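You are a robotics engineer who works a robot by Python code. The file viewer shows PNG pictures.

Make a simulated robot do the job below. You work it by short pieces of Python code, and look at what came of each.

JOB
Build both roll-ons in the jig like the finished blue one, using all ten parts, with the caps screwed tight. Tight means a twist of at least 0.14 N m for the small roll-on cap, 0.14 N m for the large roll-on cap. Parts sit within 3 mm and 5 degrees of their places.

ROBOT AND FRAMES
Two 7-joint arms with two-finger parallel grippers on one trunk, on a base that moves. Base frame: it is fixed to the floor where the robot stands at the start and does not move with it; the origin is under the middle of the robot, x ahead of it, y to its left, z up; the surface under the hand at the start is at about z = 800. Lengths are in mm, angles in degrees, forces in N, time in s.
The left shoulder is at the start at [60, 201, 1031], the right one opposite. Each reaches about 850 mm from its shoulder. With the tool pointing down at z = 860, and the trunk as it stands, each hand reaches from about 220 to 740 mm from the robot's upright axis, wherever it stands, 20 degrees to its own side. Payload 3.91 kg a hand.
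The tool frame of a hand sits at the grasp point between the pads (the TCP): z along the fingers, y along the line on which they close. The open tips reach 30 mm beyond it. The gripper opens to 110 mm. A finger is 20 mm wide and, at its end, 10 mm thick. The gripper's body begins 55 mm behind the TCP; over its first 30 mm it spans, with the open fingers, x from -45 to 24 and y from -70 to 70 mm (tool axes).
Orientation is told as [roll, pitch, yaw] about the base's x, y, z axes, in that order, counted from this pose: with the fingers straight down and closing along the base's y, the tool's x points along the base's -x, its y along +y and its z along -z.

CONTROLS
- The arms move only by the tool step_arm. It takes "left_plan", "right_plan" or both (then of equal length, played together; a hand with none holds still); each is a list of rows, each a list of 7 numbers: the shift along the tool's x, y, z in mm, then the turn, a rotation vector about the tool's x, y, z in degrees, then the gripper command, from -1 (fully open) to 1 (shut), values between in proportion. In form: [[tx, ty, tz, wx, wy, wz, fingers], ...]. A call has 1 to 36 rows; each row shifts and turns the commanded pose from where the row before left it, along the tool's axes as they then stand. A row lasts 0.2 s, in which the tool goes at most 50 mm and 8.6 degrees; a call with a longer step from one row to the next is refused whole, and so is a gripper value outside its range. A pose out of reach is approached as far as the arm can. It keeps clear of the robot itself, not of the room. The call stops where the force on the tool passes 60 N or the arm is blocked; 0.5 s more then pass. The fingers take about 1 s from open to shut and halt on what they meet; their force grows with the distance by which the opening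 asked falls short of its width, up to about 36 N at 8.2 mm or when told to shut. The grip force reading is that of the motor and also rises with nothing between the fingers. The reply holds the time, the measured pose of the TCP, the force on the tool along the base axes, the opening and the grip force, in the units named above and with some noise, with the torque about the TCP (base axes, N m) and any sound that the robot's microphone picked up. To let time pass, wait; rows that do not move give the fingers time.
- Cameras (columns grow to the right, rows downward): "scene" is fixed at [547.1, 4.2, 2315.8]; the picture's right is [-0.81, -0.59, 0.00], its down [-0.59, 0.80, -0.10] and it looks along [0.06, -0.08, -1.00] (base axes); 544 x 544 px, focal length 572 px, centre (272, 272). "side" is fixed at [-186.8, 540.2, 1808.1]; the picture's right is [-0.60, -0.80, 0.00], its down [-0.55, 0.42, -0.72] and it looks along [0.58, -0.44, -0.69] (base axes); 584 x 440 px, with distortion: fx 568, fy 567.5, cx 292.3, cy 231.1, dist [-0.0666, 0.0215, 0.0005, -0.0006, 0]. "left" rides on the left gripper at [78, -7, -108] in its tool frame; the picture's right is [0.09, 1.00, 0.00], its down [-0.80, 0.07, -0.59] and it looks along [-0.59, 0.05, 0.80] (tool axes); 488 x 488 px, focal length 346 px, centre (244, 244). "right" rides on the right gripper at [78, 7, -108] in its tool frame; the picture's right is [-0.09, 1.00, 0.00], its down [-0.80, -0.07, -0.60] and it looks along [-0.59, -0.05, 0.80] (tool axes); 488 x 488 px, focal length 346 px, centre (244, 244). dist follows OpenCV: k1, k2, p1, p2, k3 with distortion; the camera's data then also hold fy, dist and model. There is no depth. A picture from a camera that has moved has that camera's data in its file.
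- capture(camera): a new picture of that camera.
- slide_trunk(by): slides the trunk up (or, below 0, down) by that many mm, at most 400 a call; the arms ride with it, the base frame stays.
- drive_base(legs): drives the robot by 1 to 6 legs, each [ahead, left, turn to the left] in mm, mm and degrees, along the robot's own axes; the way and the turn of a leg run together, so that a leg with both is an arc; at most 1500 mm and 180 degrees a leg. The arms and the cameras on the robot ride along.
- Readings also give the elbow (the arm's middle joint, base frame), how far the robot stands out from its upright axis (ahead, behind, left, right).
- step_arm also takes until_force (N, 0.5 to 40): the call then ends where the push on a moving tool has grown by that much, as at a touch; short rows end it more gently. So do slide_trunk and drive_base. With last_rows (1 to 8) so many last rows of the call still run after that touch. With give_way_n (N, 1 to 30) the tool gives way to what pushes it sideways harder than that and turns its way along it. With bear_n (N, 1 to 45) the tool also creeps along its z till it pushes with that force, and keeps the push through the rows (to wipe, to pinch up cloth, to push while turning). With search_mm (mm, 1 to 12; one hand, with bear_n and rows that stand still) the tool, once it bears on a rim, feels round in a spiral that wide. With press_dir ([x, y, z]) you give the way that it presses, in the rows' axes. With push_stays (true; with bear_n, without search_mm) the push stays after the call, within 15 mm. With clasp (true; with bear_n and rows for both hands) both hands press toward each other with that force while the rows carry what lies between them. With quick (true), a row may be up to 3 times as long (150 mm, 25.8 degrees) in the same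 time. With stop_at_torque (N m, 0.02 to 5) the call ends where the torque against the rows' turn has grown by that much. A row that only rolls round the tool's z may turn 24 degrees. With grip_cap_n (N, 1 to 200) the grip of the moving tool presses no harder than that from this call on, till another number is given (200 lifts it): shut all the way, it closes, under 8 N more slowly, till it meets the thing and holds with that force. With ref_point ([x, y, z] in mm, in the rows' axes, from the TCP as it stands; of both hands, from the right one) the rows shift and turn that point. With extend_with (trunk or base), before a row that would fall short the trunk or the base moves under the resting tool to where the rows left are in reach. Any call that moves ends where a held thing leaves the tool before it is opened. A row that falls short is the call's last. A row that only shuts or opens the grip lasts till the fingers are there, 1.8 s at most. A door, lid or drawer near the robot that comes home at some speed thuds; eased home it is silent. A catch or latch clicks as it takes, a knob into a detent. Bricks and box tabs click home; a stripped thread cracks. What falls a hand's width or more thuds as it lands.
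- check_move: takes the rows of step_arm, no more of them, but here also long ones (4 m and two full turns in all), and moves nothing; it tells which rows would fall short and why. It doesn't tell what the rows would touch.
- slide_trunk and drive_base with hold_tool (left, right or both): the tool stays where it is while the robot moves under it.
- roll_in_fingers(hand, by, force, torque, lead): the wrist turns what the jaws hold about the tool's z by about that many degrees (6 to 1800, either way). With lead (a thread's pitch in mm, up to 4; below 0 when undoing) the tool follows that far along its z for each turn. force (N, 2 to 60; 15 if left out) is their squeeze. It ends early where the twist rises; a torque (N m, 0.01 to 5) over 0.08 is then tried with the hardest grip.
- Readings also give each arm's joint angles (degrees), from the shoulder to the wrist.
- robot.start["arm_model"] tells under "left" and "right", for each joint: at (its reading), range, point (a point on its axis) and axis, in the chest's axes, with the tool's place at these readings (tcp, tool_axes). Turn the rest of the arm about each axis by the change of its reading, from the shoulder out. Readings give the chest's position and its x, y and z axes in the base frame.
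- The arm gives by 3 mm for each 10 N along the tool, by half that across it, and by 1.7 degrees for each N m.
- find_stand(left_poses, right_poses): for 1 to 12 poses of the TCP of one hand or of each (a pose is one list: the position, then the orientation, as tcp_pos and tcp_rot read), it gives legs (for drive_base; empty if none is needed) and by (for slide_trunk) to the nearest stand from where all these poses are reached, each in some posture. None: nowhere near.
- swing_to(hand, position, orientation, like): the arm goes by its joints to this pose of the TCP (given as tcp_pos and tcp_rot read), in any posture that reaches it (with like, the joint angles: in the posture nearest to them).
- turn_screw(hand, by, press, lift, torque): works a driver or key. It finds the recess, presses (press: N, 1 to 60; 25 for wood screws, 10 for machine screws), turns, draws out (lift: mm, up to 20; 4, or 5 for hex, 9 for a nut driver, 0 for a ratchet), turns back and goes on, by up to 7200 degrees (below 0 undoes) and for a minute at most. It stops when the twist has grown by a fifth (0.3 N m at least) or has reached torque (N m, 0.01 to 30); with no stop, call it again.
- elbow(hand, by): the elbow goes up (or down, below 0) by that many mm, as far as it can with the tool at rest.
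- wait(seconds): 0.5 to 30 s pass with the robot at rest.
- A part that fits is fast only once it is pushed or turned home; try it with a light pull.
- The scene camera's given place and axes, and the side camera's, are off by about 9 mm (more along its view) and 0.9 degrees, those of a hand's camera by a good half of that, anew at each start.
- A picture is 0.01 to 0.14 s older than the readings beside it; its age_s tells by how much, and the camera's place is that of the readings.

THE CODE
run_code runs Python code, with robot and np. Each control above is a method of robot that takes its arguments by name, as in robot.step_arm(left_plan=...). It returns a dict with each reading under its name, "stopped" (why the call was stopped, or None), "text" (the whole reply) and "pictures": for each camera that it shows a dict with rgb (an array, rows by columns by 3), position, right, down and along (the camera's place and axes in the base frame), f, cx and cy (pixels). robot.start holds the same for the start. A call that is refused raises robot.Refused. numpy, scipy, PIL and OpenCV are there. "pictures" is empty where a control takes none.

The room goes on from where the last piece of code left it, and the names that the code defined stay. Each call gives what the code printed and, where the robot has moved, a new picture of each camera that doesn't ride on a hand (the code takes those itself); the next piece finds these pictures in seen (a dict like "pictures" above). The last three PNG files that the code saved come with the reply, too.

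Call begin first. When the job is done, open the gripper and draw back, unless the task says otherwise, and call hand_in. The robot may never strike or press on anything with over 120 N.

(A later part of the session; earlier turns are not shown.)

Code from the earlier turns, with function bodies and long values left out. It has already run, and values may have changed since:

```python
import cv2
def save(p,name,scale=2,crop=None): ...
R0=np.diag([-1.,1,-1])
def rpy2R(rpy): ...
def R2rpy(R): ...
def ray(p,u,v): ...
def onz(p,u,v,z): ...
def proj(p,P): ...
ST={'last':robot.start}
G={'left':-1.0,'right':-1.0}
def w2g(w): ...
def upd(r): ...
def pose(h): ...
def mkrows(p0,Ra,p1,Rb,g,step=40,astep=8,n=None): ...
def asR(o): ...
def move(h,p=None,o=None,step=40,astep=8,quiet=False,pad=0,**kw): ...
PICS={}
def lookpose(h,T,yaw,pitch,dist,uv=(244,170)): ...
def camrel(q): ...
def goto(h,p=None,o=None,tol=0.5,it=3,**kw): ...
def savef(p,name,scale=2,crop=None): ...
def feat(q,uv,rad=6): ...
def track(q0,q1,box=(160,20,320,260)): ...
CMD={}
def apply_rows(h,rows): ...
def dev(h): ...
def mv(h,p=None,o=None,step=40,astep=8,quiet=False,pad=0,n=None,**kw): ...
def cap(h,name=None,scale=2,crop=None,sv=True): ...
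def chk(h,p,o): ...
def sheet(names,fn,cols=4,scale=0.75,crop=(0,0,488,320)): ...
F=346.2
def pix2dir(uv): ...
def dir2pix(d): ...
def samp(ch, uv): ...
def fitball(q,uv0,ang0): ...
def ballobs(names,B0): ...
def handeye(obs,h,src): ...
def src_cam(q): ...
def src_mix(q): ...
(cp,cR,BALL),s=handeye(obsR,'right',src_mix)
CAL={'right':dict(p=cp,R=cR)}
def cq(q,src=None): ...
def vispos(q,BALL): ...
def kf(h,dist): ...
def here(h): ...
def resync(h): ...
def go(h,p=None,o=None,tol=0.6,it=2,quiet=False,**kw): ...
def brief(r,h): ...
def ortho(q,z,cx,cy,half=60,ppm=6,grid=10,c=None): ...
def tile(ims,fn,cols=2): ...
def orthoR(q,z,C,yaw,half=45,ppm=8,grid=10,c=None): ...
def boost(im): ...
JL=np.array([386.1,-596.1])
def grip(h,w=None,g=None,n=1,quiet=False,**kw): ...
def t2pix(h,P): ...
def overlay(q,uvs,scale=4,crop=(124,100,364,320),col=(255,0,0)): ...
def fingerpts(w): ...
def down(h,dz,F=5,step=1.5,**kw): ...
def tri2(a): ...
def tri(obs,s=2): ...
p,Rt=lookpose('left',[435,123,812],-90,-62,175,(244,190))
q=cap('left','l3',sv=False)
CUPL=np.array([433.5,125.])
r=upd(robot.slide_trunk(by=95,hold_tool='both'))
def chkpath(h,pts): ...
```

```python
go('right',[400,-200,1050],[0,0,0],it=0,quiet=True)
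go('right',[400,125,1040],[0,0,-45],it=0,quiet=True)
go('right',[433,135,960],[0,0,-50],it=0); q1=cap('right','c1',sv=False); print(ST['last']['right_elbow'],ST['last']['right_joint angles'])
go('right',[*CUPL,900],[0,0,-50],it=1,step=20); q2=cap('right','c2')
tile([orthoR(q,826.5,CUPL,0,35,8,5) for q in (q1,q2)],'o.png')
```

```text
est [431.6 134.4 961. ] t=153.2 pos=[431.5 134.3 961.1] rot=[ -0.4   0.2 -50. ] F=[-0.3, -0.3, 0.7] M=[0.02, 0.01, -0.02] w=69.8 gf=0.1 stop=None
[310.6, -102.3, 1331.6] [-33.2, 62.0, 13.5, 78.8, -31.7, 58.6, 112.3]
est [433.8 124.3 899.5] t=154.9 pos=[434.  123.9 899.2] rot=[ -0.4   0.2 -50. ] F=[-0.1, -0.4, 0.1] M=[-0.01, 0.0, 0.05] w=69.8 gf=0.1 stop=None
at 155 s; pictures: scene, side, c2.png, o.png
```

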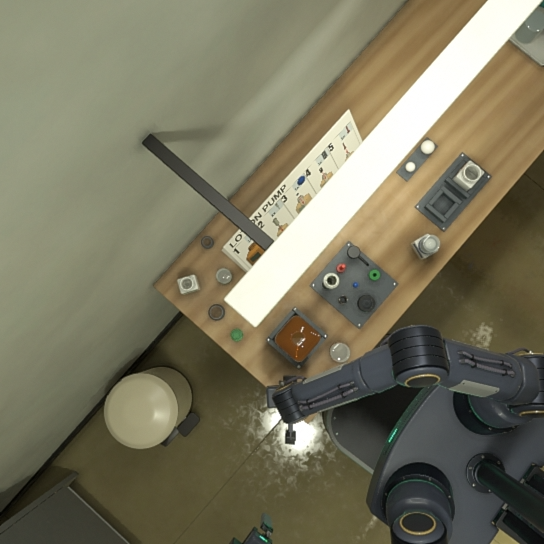

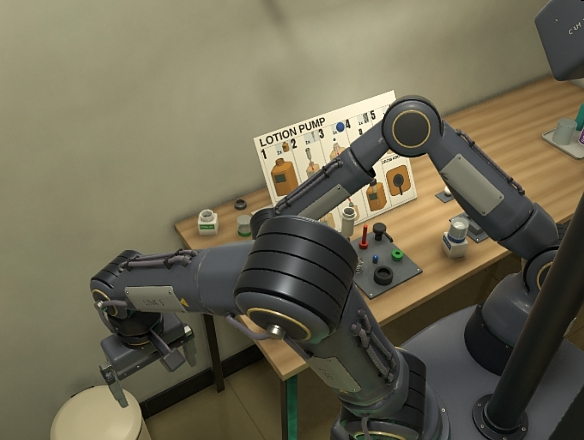

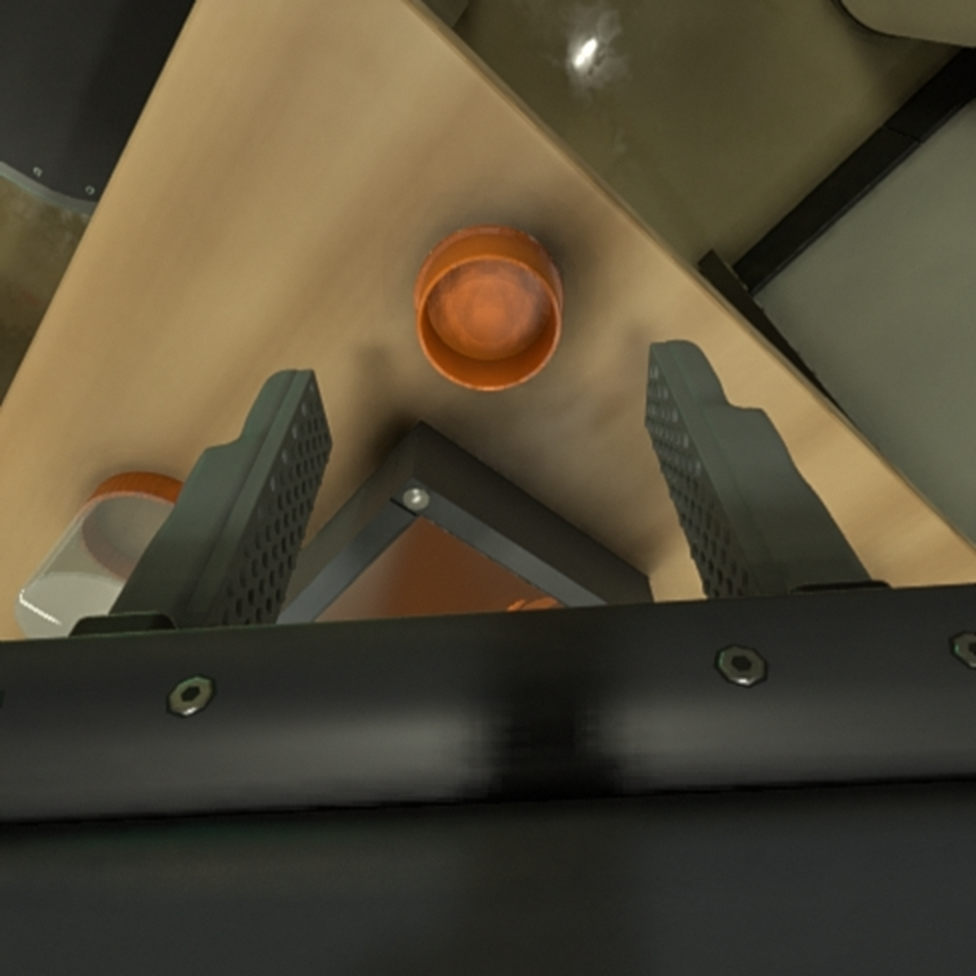

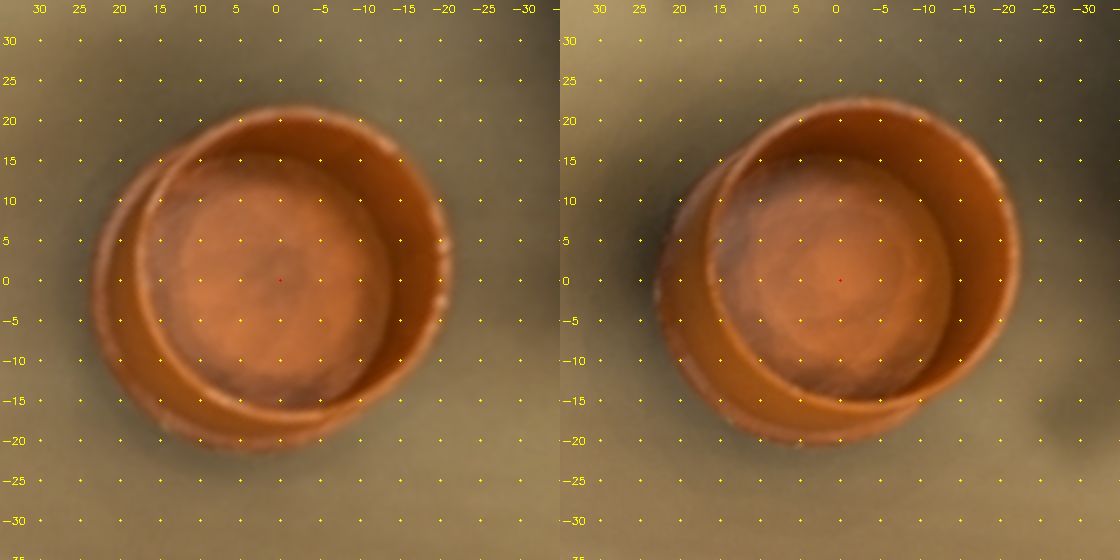

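```python
def level(h,o):
    # correct the orientation from the reading
    CMD[h][1]=pose(h)[1]; mv(h,None,o,quiet=True); kf(h,1)
CUPL=np.array([436.3,122.6])
grip('right',58,quiet=True)
level('right',[0,0,-50])
go('right',[*CUPL,862],step=15)
q=cap('right','c3',sv=False)
go('right',[*CUPL,842],step=6)
q2=cap('right','c4',sv=False)
tile([orthoR(x,826.5,CUPL,-50,35,8,5) for x in (q,q2)],'o.png')
```

```text
est [436.  122.7 862.2] t=158.2 pos=[435.8 122.8 862.4] rot=[  0.    0.1 -49.9] F=[-0.1, 0.3, 0.3] M=[0.0, -0.03, 0.02] w=57.8 gf=0.0 stop=None
est [436.1 121.6 841.7] t=160.7 pos=[436.  120.9 841.5] rot=[  0.    0.1 -49.9] F=[0.4, 0.7, 0.4] M=[-0.02, 0.0, 0.0] w=57.8 gf=0.0 stop=None
at 161 s; pictures: scene, side, o.png
```

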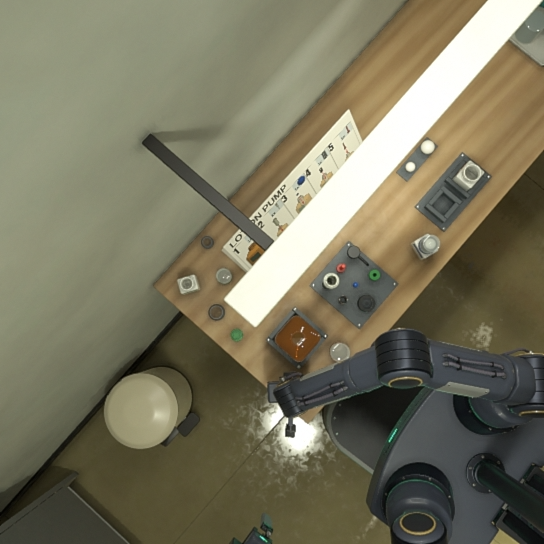

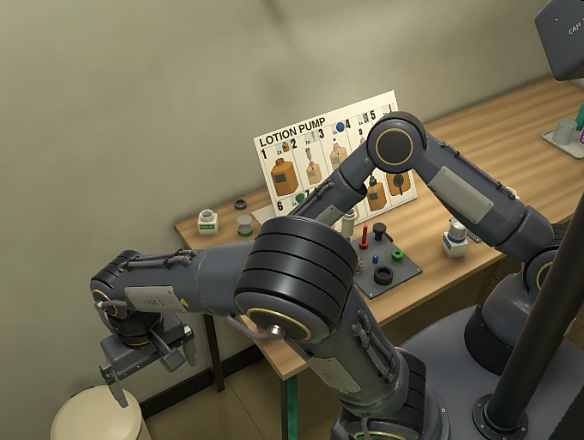

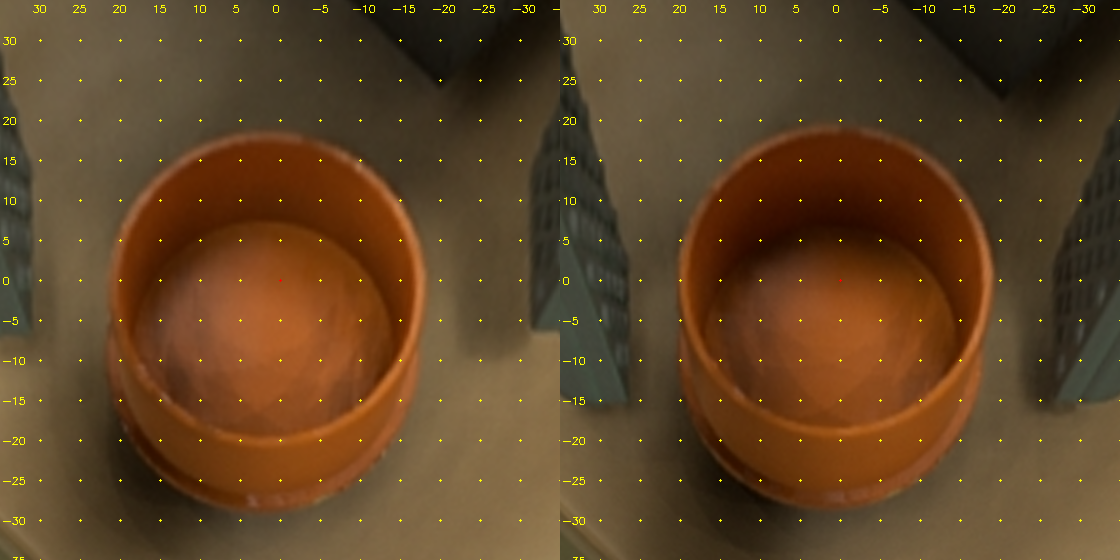

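```python
def toolcam(q):
    # camera in a virtual frame: TCP at origin, fingers down, yaw 0
    c=CAL[q['h']]; Rc=R0@c['R']
    return dict(rgb=q['rgb'],position=R0@c['p'],right=Rc[:,0],down=Rc[:,1],along=Rc[:,2],f=F,cx=244,cy=244)
def circ(im,half,ppm,c,r,col=(0,255,255)):
    for th in np.arange(0,360,10):
        x=c[0]+r*np.cos(np.radians(th));y=c[1]+r*np.sin(np.radians(th))
        cv2.circle(im,(int((half-y)*ppm*16-8),int((half-x)*ppm*16-8)),18,col,-1,cv2.LINE_AA,4)
    return im
mv('right',CMD['right'][0]+[0.5,0.8,0],quiet=True)
grip('right',g=1,grip_cap_n=30)
q0=cap('right','c5',sv=False)
go('right',[*CUPL,900],step=12,it=0)
q=cap('right','c6',3,(94,60,394,320))
tile([circ(orthoR(x,-15.3,[0,0],0,30,10,5,c=toolcam(x)),30,10,[0,0],19.5) for x in (q0,q)],'o.png')
```

```text
t=162.2 pos=[435.9 123.3 842.3] rot=[ -0.2   0.2 -50. ] F=[-0.5, -0.6, -0.1] M=[-0.01, -0.04, 0.01] w=39.1 gf=28.4 stop=None
est [434.7 123.5 900.5] t=163.6 pos=[434.5 123.7 900.6] rot=[ -0.3   0.2 -50. ] F=[0.1, 0.0, -0.3] M=[0.01, -0.02, 0.02] w=39.1 gf=28.4 stop=None
at 164 s; pictures: scene, side, c6.png, o.png
```

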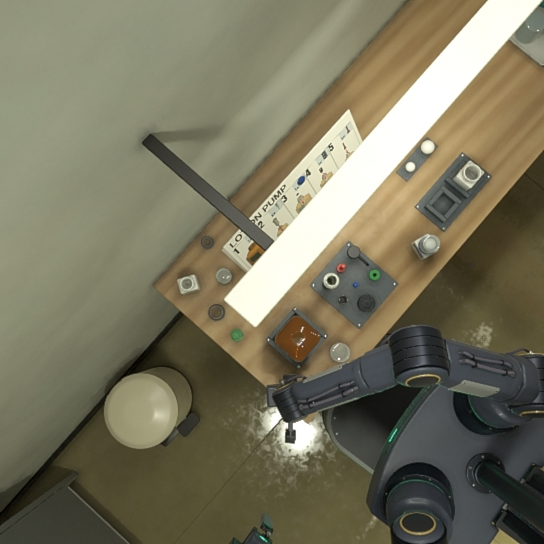

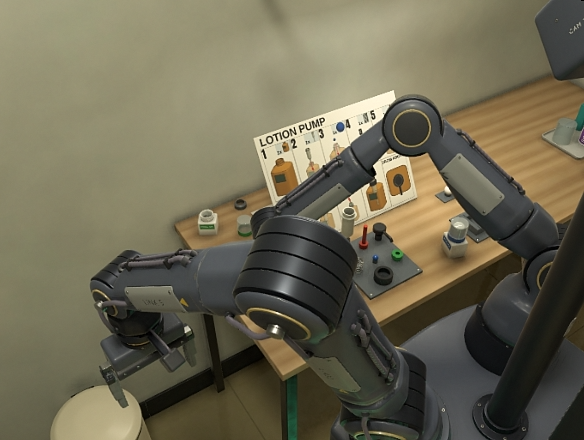

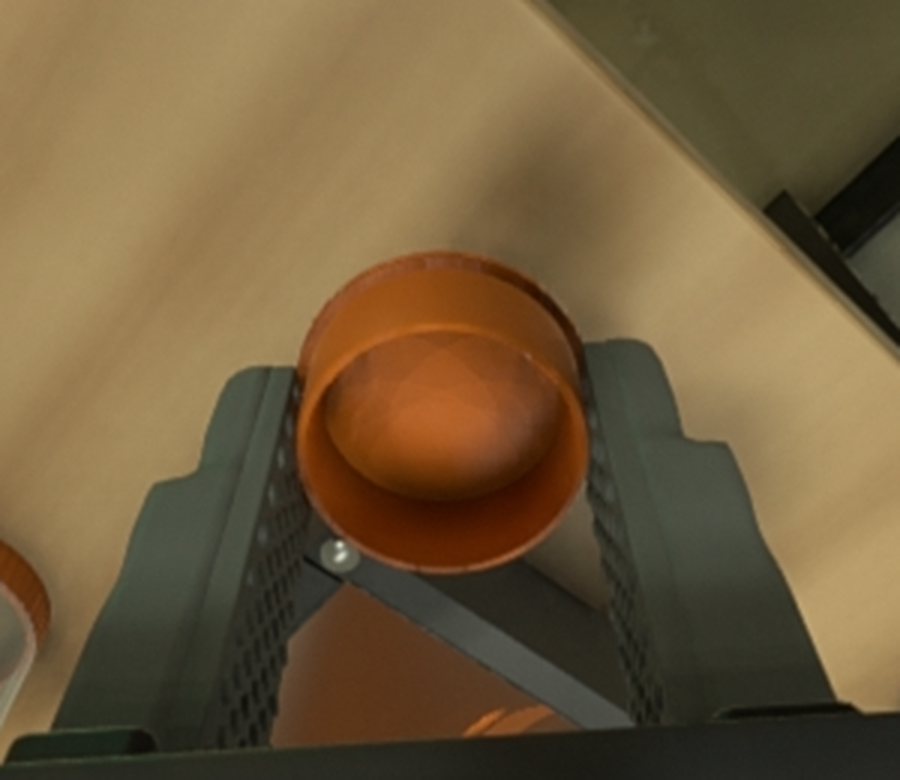

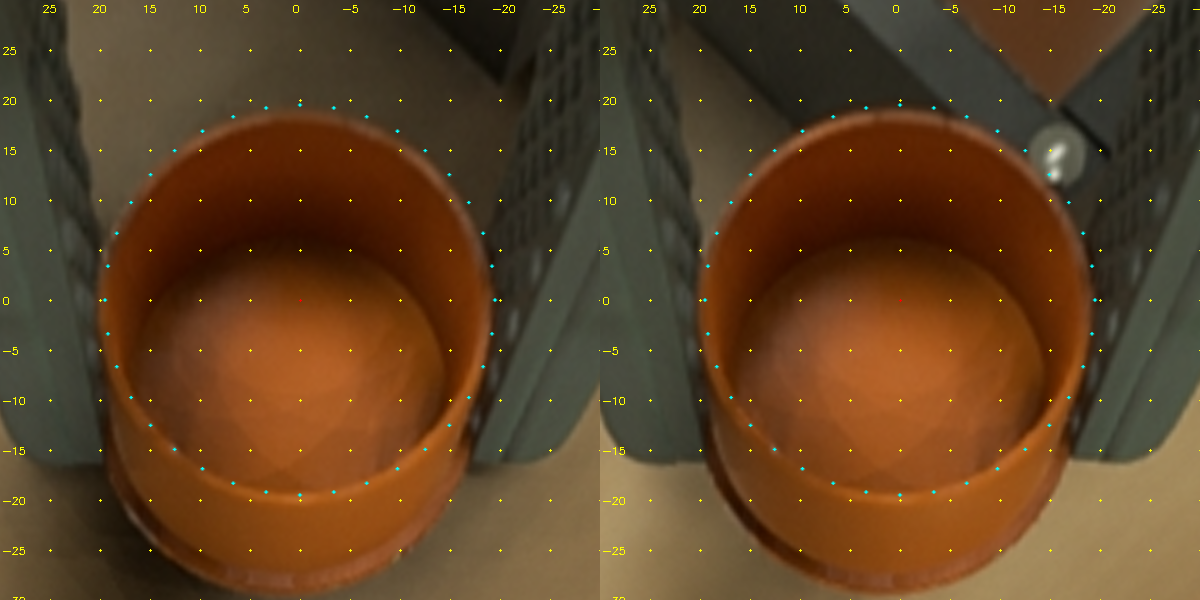

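```python
go('right',[415,130,1050],[0,0,-45],it=0,quiet=True)
go('right',[400,-200,1050],[0,0,0],it=0,quiet=True)
go('right',[400,-520,1020],[0,0,0],it=0,quiet=True)
go('right',[JL[0],JL[1]+45,950],[0,0,85],it=0); qa=cap('right','n1',sv=False)
go('right',[JL[0]+45,JL[1],950],[0,0,0],it=0); level('right',[0,0,0]); qb=cap('right','n2',sv=False)
go('right',[JL[0]+40,JL[1],930],[0,0,0],it=0); qc=cap('right','n3',sv=False)
tile([circ(orthoR(x,873,JL,0,30,9,5),30,9,[0,0],21.5) for x in (qa,qb,qc)],'o.png',3)
```

```text
est [ 386.3 -550.1  948.6] t=172.6 pos=[ 386.3 -550.   948.5] rot=[ 0.   0.4 84.8] F=[-0.1, 1.0, -0.3] M=[0.0, 0.0, -0.02] w=39.1 gf=27.7 stop=None
est [ 430.7 -597.1  951.7] t=175.2 pos=[ 430.7 -597.2  951.9] rot=[-0.1  0.3  0. ] F=[0.3, 0.1, 0.6] M=[0.0, -0.01, -0.02] w=39.1 gf=27.8 stop=None
est [ 426.8 -594.1  930. ] t=176.3 pos=[ 427.  -593.5  930. ] rot=[ 0.  -0.2  0. ] F=[-0.2, 0.0, -0.3] M=[-0.01, -0.04, -0.03] w=39.1 gf=27.8 stop=None
at 176 s; pictures: scene, side, o.png
```

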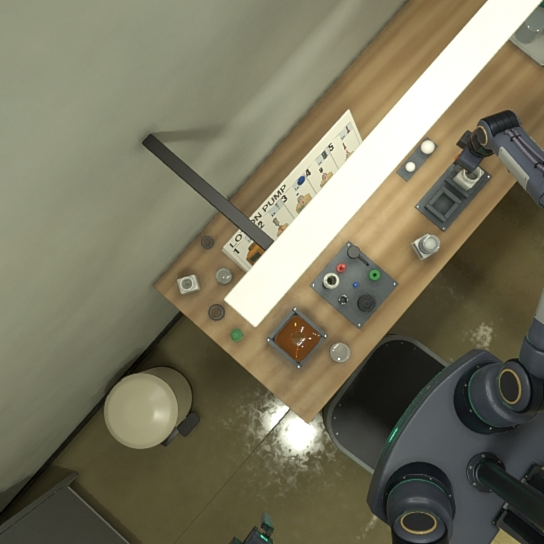

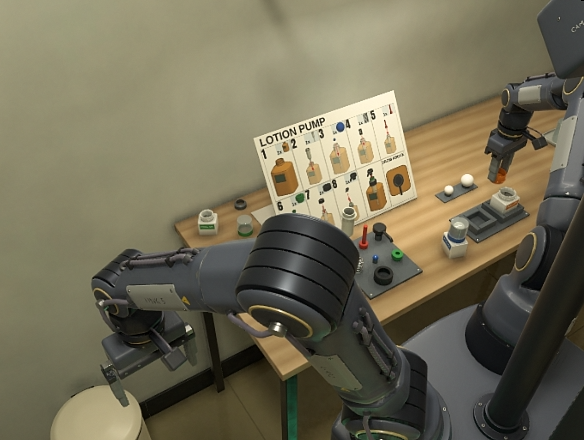

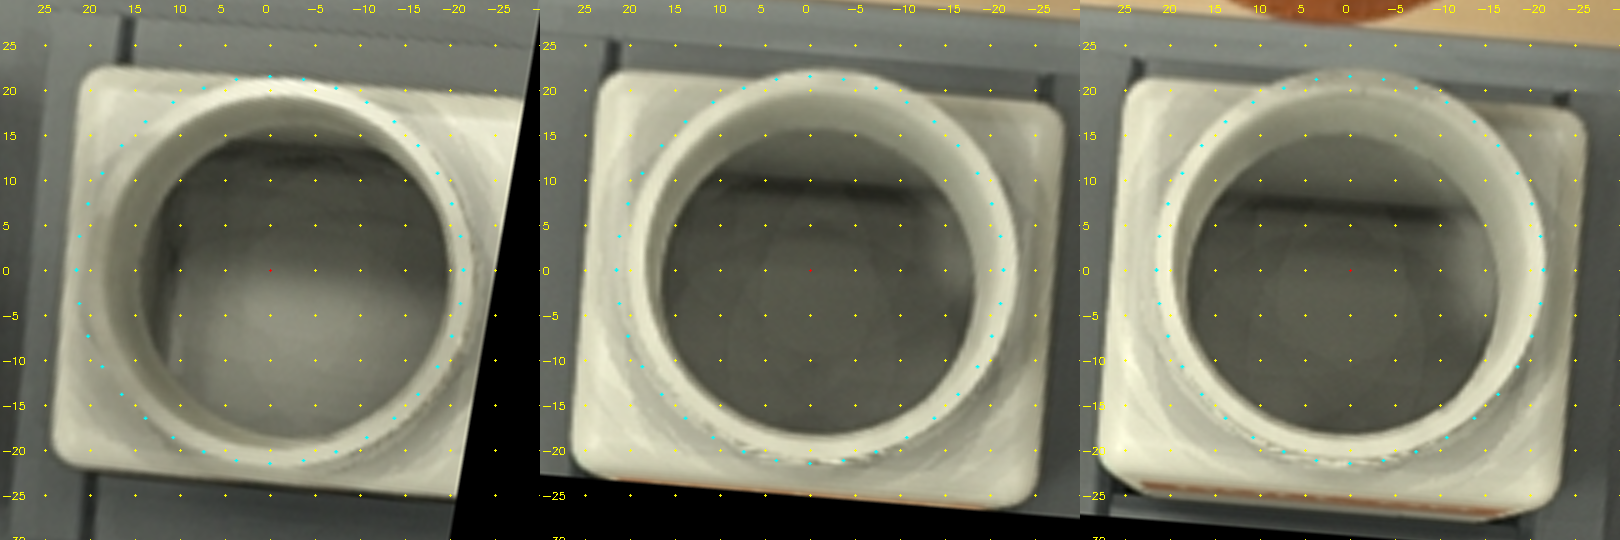

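```python
NL=np.array([386.7,-596.7])
go('right',[387.2,-597.2,930],step=20,it=1,quiet=True)
go('right',[387.2,-597.2,919],step=5,it=4,tol=0.45)
q=cap('right','n4',3,(94,60,394,320))
r=down('right',14,F=4,step=1)
q=cap('right','n5',3,(94,60,394,320))
```

```text
est [ 387.3 -597.4  919.1] t=180.3 pos=[ 387.4 -597.6  919.1] rot=[-0.1 -0.2  0. ] F=[0.2, 0.6, -0.3] M=[-0.01, -0.01, 0.01] w=39.1 gf=28.1 stop=None
t=183.4 pos=[ 388.2 -598.6  905.1] rot=[-0.1 -0.2  0. ] F=[0.0, -0.3, -0.7] M=[0.0, -0.02, 0.02] w=39.1 gf=27.3 stop=None
at 183 s; pictures: scene, side, n4.png, n5.png
```

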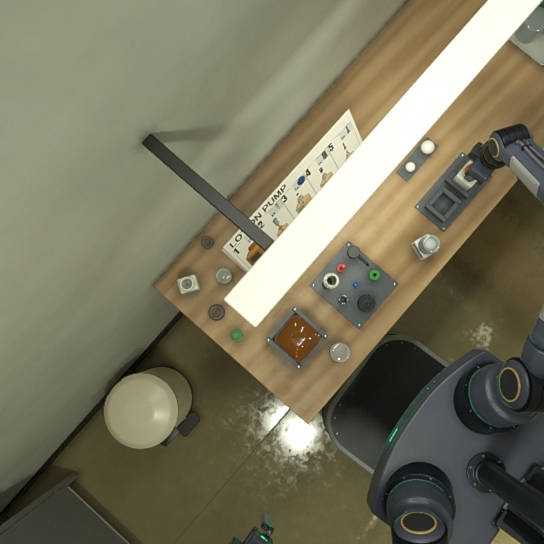

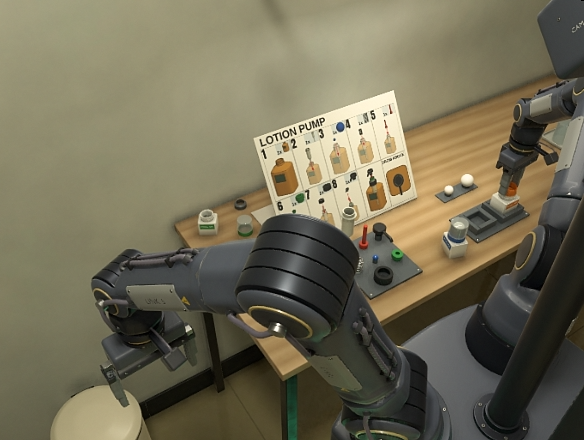

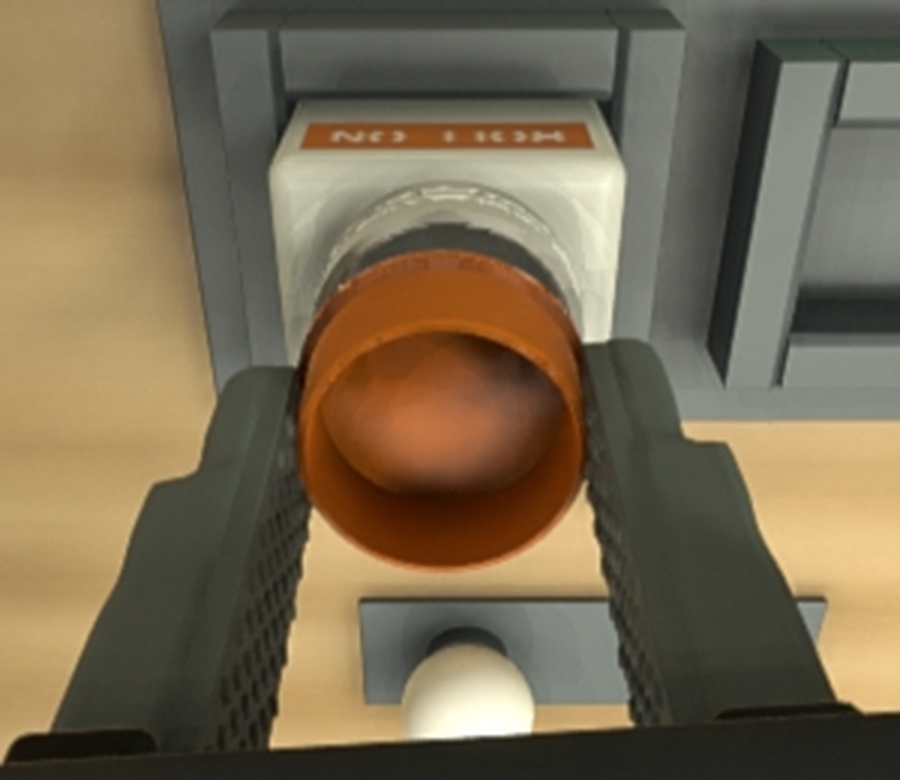

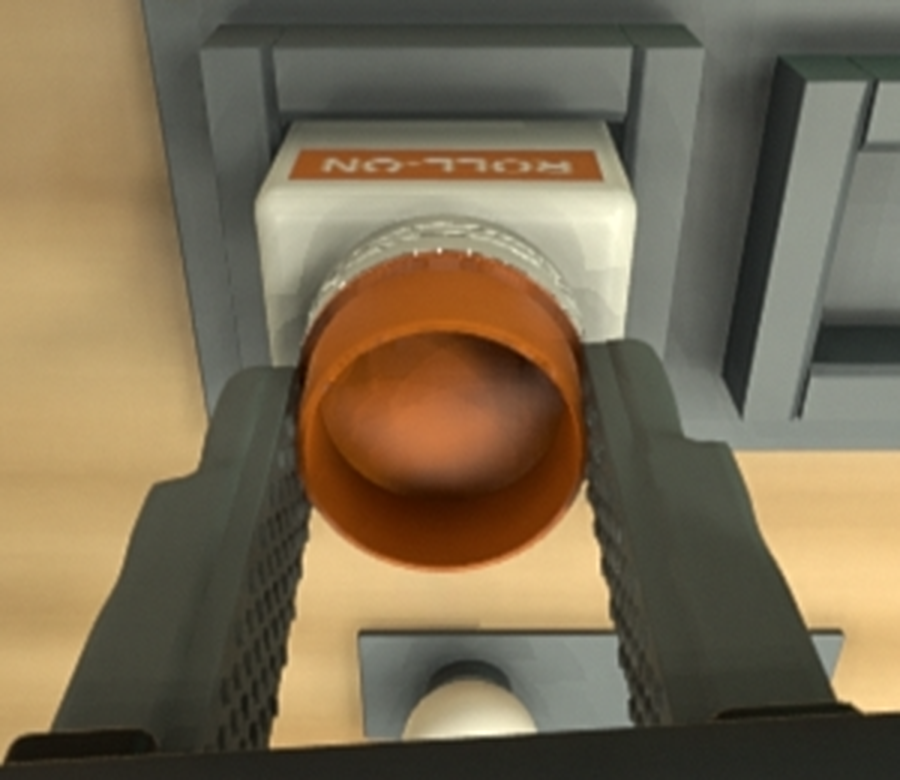

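```python
r=down('right',8,F=5,step=0.5)
q=cap('right','n6',3,(94,60,394,320))
```

```text
t=185.2 pos=[ 387.4 -597.7  904.2] rot=[ 0.3 -0.1  0. ] F=[0.2, 3.4, 0.1] M=[0.11, 0.03, 0.01] w=39.1 gf=27.9 stop=stopped in row 6 (right  heard: snap
at 185 s; pictures: scene, side, n6.png
```

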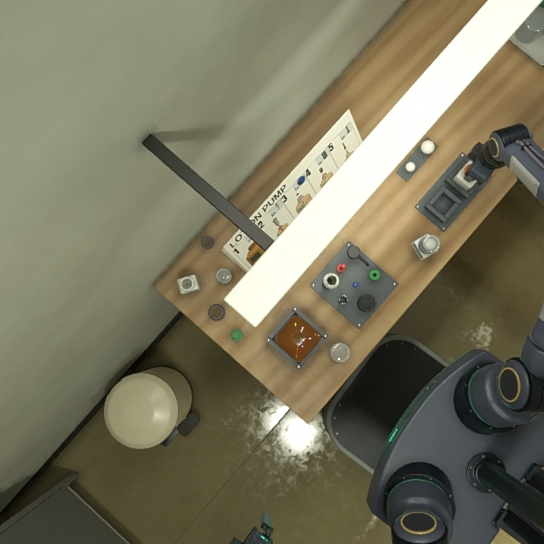

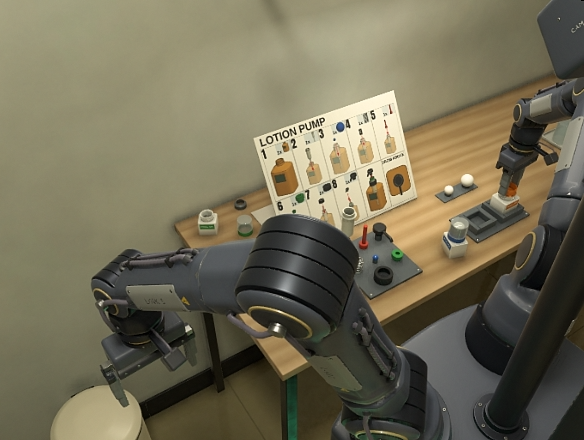

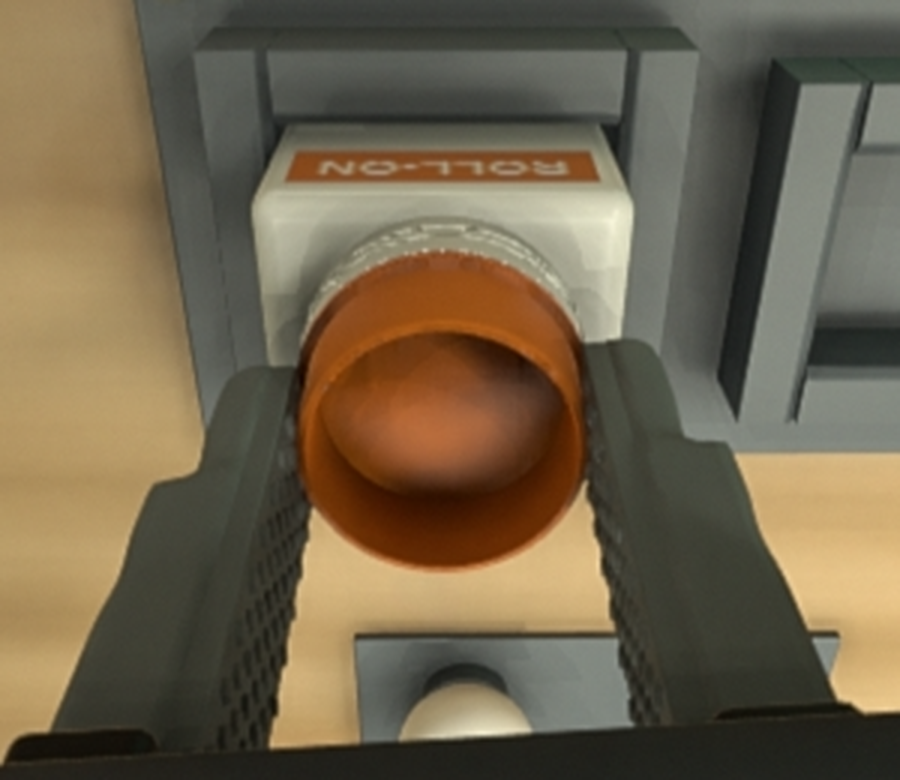

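```python
r=down('right',10,F=15,step=0.7)
qa=cap('right','n7',sv=False)
mv('right',CMD['right'][0]+[0,0,6],step=2)
qb=cap('right','n8',sv=False)
r=down('right',10,F=6,step=1)
tile([overlay(x,[],3,(124,60,364,280)) for x in (qa,qb)],'o.png')
```

```text
t=188.1 pos=[ 387.7 -597.7  904.1] rot=[ 0.2 -0.1  0. ] F=[-2.6, 1.4, 1.7] M=[0.13, 0.09, 0.0] w=39.1 gf=28.1 stop=stopped in row 12 (right
dev [-1.  -0.5  0.7] [ 0.4 -0.1  0. ] t=189.0 pos=[ 386.7 -598.2  910.8] rot=[ 0.4 -0.1  0. ] F=[0.2, 1.8, -1.9] M=[0.17, 0.05, 0.02] w=39.1 gf=28.5 stop=None
t=191.5 pos=[ 388.  -596.4  905.8] rot=[-0.1 -0.1  0. ] F=[0.2, -0.9, 1.3] M=[-0.02, 0.05, -0.01] w=39.1 gf=28.3 stop=stopped in row 10 (right
at 191 s; pictures: scene, side, o.png
```

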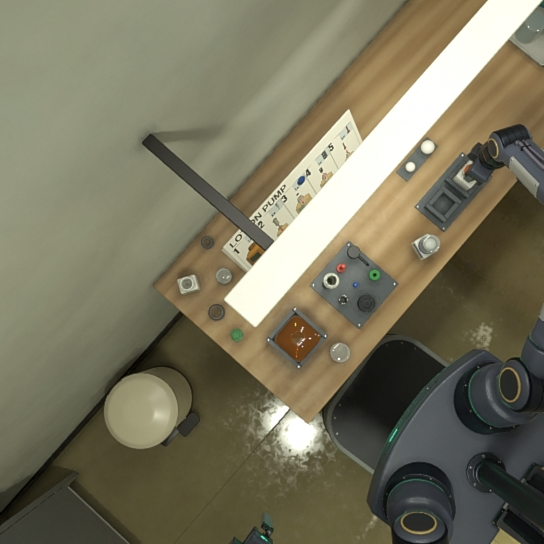

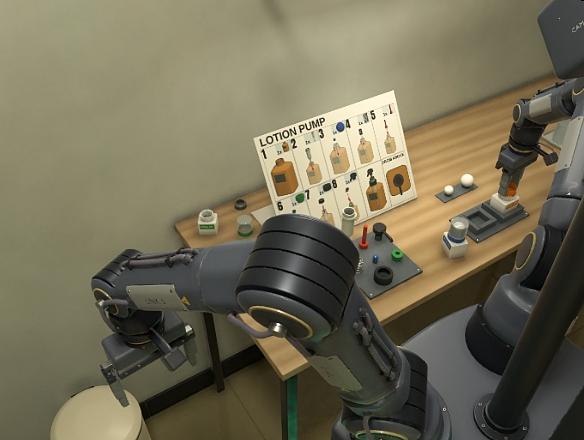

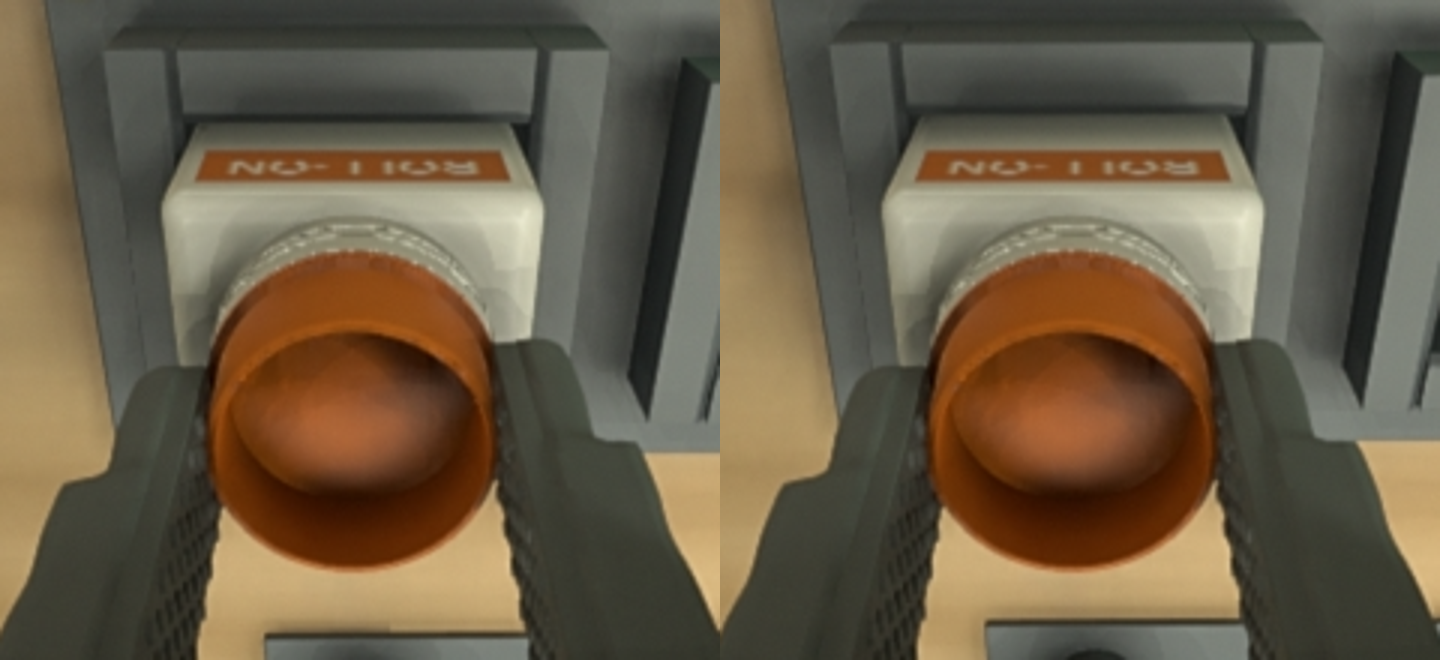

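```python
grip('right',56)
go('right',here('right')+[0,0,50],it=0,step=15,quiet=True)
cap('right','n9',sv=False)
PB=BALL['L'][0]
go('right',[PB[0],PB[1],950],[0,0,0],it=0,quiet=True)
go('right',[PB[0],PB[1],885],[0,0,0],it=1,step=20)
def findball(q,P,rad):
    c=cq(q); uv,a,res,k=fitball(q,proj(c,P),np.arcsin(rad/np.linalg.norm(P-c['position'])))
    o,d=ray(c,*uv); return o+d*rad/np.sin(a),res,k
q=cap('right','bb1',2); print(findball(q,PB,17.8),PB)
```

```text
t=192.2 pos=[ 389.1 -597.6  905. ] rot=[-0.1 -0.1  0. ] F=[0.9, 0.8, 0.3] M=[-0.03, -0.01, -0.05] w=56.0 gf=0.2 stop=None
est [ 515.6 -601.9  884.9] t=196.6 pos=[ 515.6 -601.8  884.9] rot=[-0.1 -0.1  0. ] F=[0.3, -0.9, 0.0] M=[0.01, 0.02, -0.02] w=56.0 gf=0.1 stop=None
(array([ 515.64, -602.22,  825.82]), np.float64(0.1255785530917034), 72) [ 515.67 -602.09  825.64]
at 197 s; pictures: scene, side, bb1.png
```

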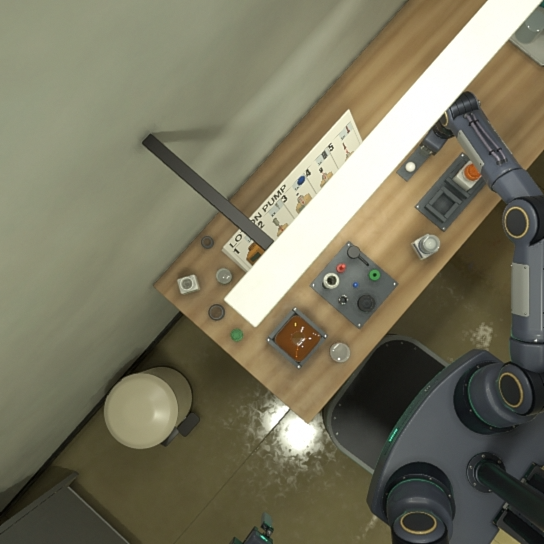

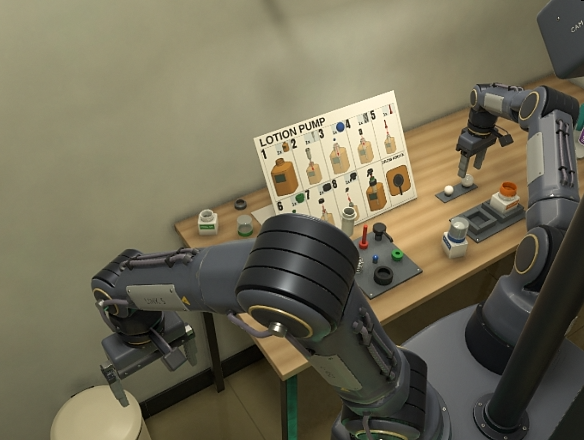

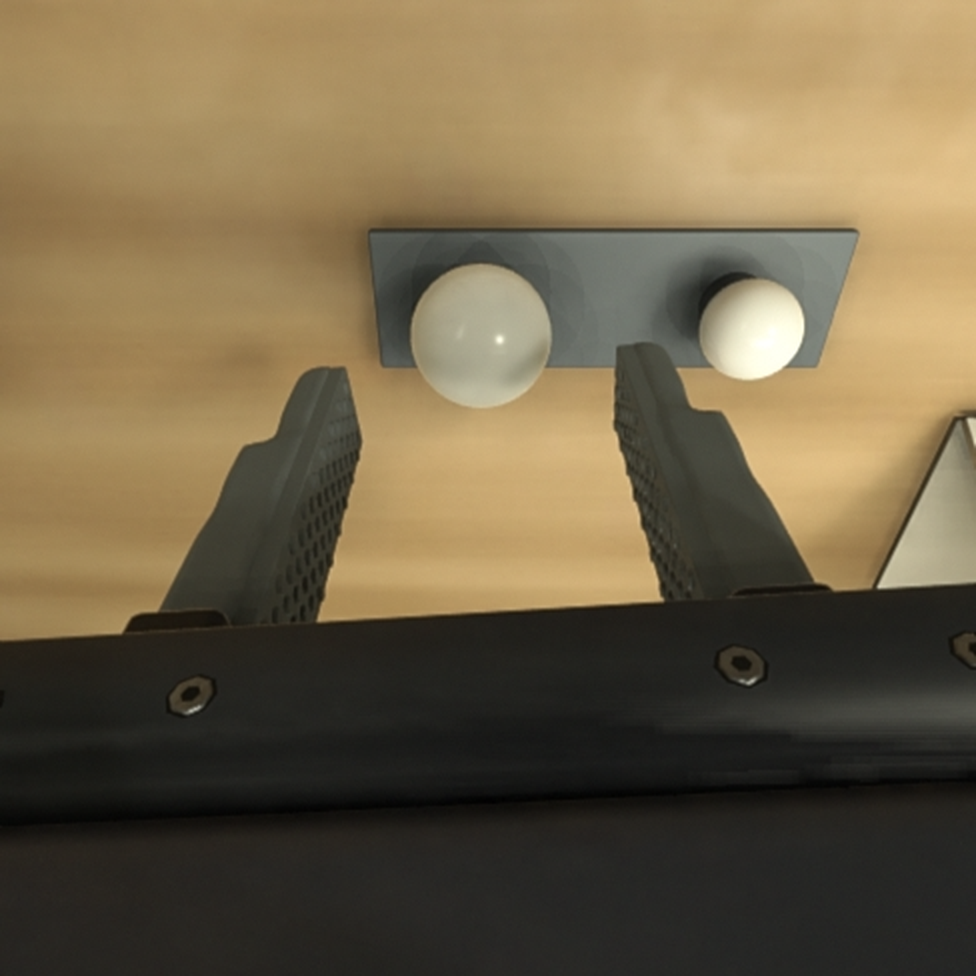

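```python
grip('right',48,quiet=True)
go('right',[515.6,-602.5,850],step=8,it=3,tol=0.5)
grip('right',g=1,grip_cap_n=12)
def ballintool(q,rad,z0=-24):
    c=toolcam(q);P=np.array([0,0,z0]); uv,a,res,k=fitball(q,proj(c,P),np.arcsin(rad/np.linalg.norm(P-c['position'])))
    o,d=ray(c,*uv); return o+d*rad/np.sin(a),res,k
go('right',[515.6,-602.5,880],step=8,it=0)
q=cap('right','bb2',3,(94,60,394,320)); print(ballintool(q,17.8))
```

```text
est [ 515.1 -602.3  850.8] t=199.9 pos=[ 514.8 -602.2  851.3] rot=[-0.1  0.   0. ] F=[-0.6, -0.2, -0.2] M=[0.03, 0.01, -0.04] w=47.9 gf=0.1 stop=None
t=201.5 pos=[ 515.2 -601.8  851.8] rot=[ 0.  -0.2  0. ] F=[0.9, -0.4, 0.8] M=[0.0, 0.04, -0.03] w=34.2 gf=9.5 stop=None
est [ 516.5 -603.3  880.6] t=202.8 pos=[ 516.7 -603.5  880.8] rot=[ 0.  -0.2  0. ] F=[1.1, 0.7, 0.1] M=[0.0, -0.01, -0.05] w=34.2 gf=9.5 stop=None
(array([  0.17,   0.57, -22.33]), np.float64(0.494368604184205), 72)
at 203 s; pictures: scene, side, bb2.png
```

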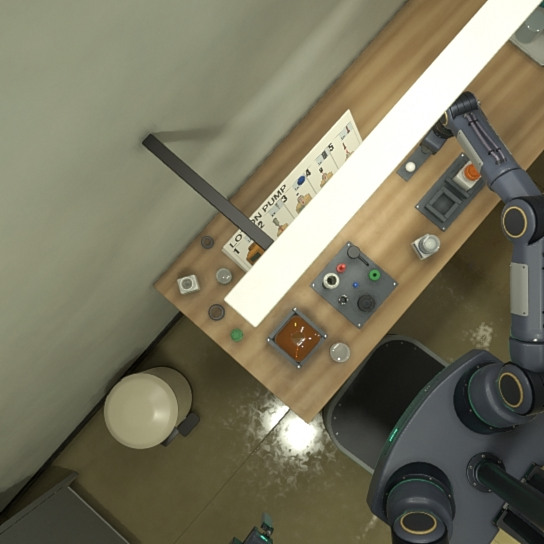

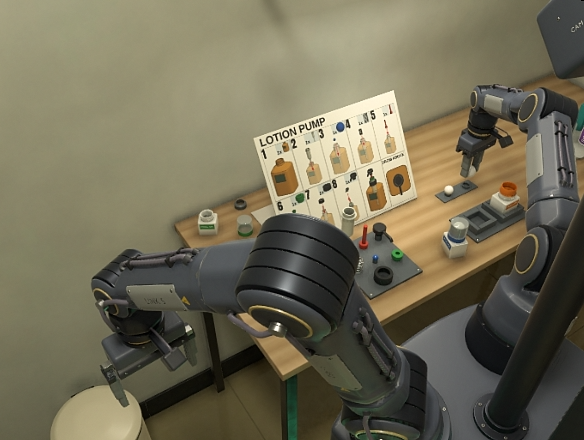

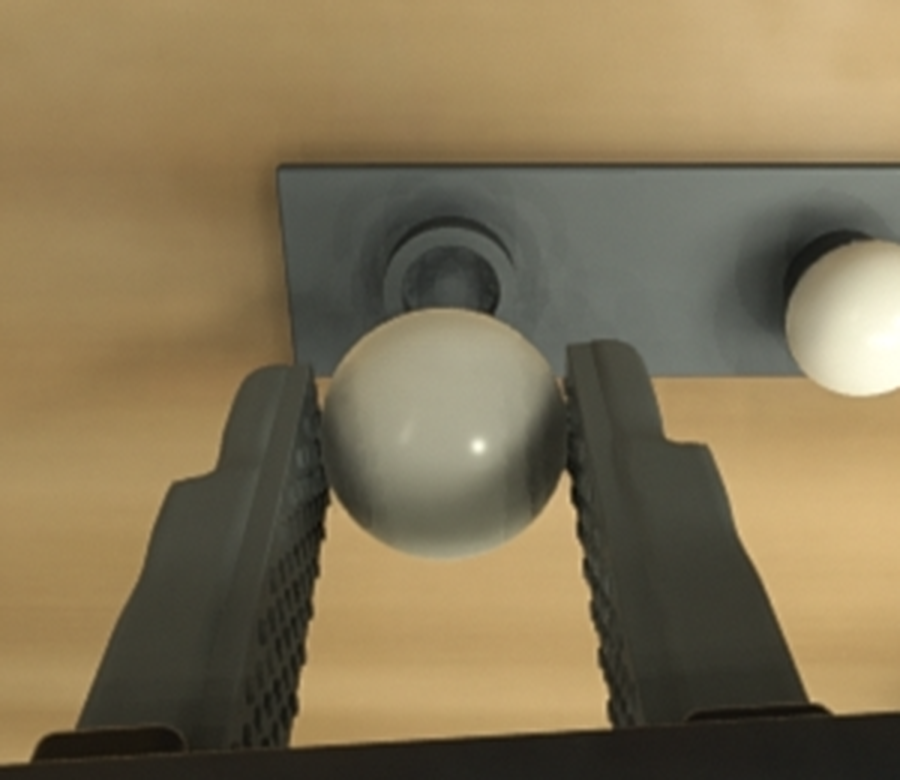

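```python
go('right',[510,-602,965],it=0,quiet=True,step=25)
go('right',[NL[0]+35,NL[1],955],it=0,quiet=True,step=25)
qa=cap('right','bb3',sv=False)
tile([circ(orthoR(qa,889,NL,0,30,9,5),30,9,[0,0],19.6)],'o.png',1)
go('right',[NL[0]+0.3,NL[1]-0.5,950],it=0,quiet=True,step=20)
go('right',[NL[0]+0.3,NL[1]-0.5,934],it=3,tol=0.5,step=8)
r=down('right',18,F=2.5,step=1)
q=cap('right','bb4',3,(94,60,394,320))
```

```text
est [ 387.2 -597.2  934.9] t=208.8 pos=[ 387.4 -597.2  935.5] rot=[-0.1 -0.2  0. ] F=[0.0, -0.5, 0.6] M=[0.0, 0.01, -0.02] w=34.2 gf=9.5 stop=None
t=212.5 pos=[ 387.4 -596.9  920.1] rot=[-0.1 -0.2  0. ] F=[-0.3, 1.4, 0.9] M=[0.0, -0.03, -0.04] w=34.2 gf=10.0 stop=stopped in row 16 (right
at 213 s; pictures: scene, side, o.png, bb4.png
```

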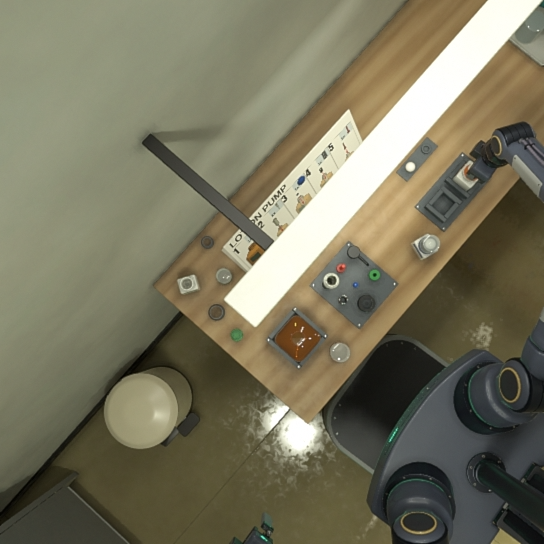

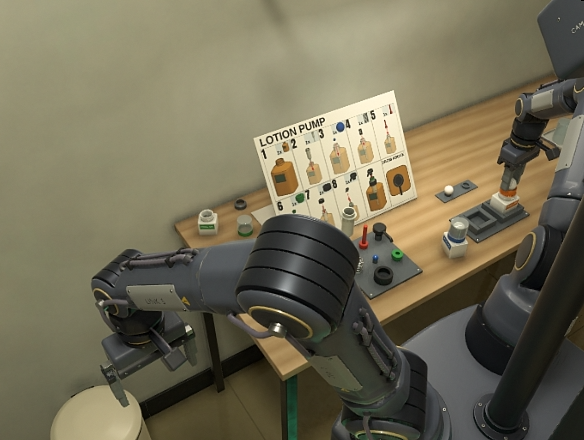

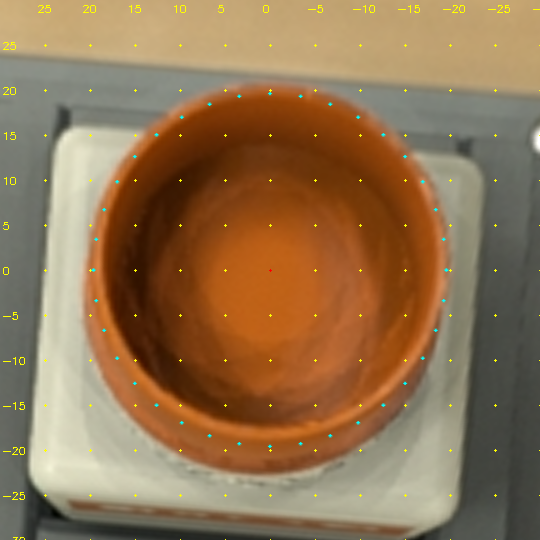

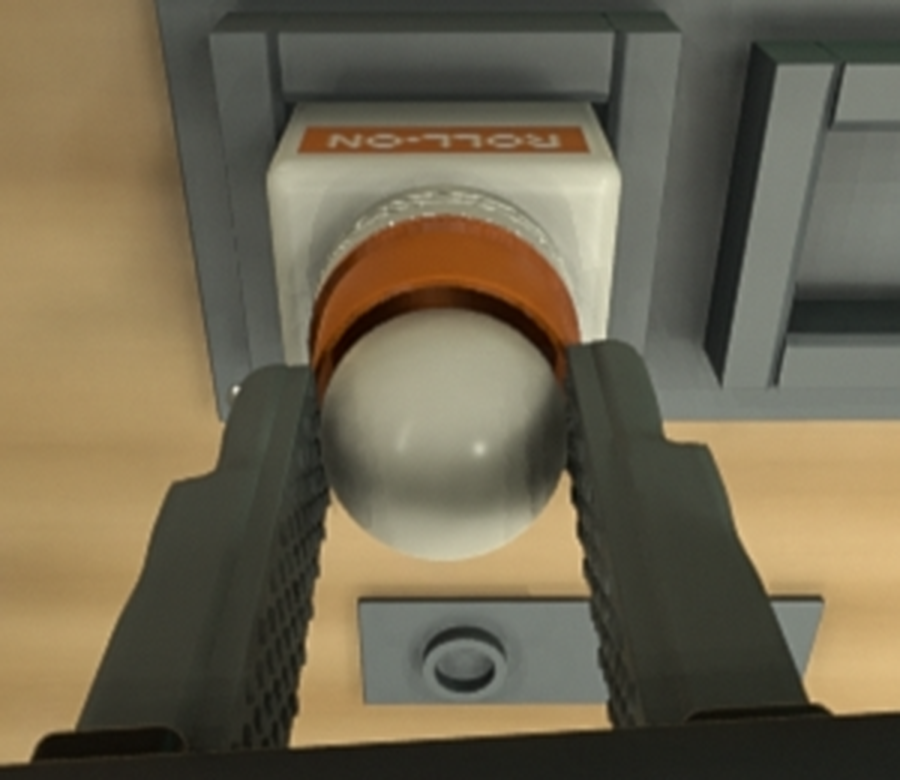

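```python
mv('right',CMD['right'][0]+[0,0,1],quiet=True)
grip('right',42); grip('right',56,n=2)
qa=cap('right','bb5',sv=False)
go('right',here('right')+[0,0,50],it=0,step=15,quiet=True)
grip('right',110,quiet=True)
def sideview(h,T,yaw,name,pitch=-60,dist=190,scale=5,crop=(154,100,334,300),back=True):
    p,Rt=lookpose(h,T,yaw,pitch,dist,(244,190)); t=chk(h,p,Rt)
    dirn=np.array([np.cos(np.radians(yaw)),np.sin(np.radians(yaw)),0])
    pre=p-dirn*25+[0,0,70]
    print(p,chkpath(h,[(pre,Rt),(p,Rt)]))
    go(h,pre,Rt,it=0,quiet=True); go(h,p,Rt,it=0,quiet=True,step=25)
    q=cap(h,name,sv=False); savef(q,name+'.png',scale,crop)
    if back: go(h,pre,Rt,it=0,quiet=True)
    return q
go('right',[386,-660,990],[0,-20,60],it=0,quiet=True)
p,Rt=lookpose('right',[*NL,880],75,-60,190,(244,190)); print(p,chk('right',p,Rt))
tile([overlay(qa,[],3,(124,60,364,280))],'o.png',1)
```

```text
t=213.8 pos=[ 387.4 -597.4  921.6] rot=[ 0.  -0.2 -0.1] F=[-0.3, -0.1, 0.1] M=[0.0, 0.03, -0.03] w=42.3 gf=0.1 stop=None
t=215.2 pos=[ 387.6 -596.6  919.8] rot=[ 0.  -0.1 -0.1] F=[-0.1, -0.6, 0.4] M=[-0.01, 0.02, 0.01] w=56.5 gf=0.1 stop=None
[ 371.34 -652.25  901.35] right hand would fall short: row 3, 4 (row 3: joint 4, 6 at its end (1 is at the shoulder); short by 7.0 mm and 5.0 degrees; no clear posture reaches the last pose from here; it does with the base 0.0 mm ahead and -100.0 to the left; it does with the tool turned by [-23.0, -5.0, -18.0] degrees about the base axes; with extend_with the robot looks for a place from which the rows are in reach)
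at 220 s; pictures: scene, side, o.png
```

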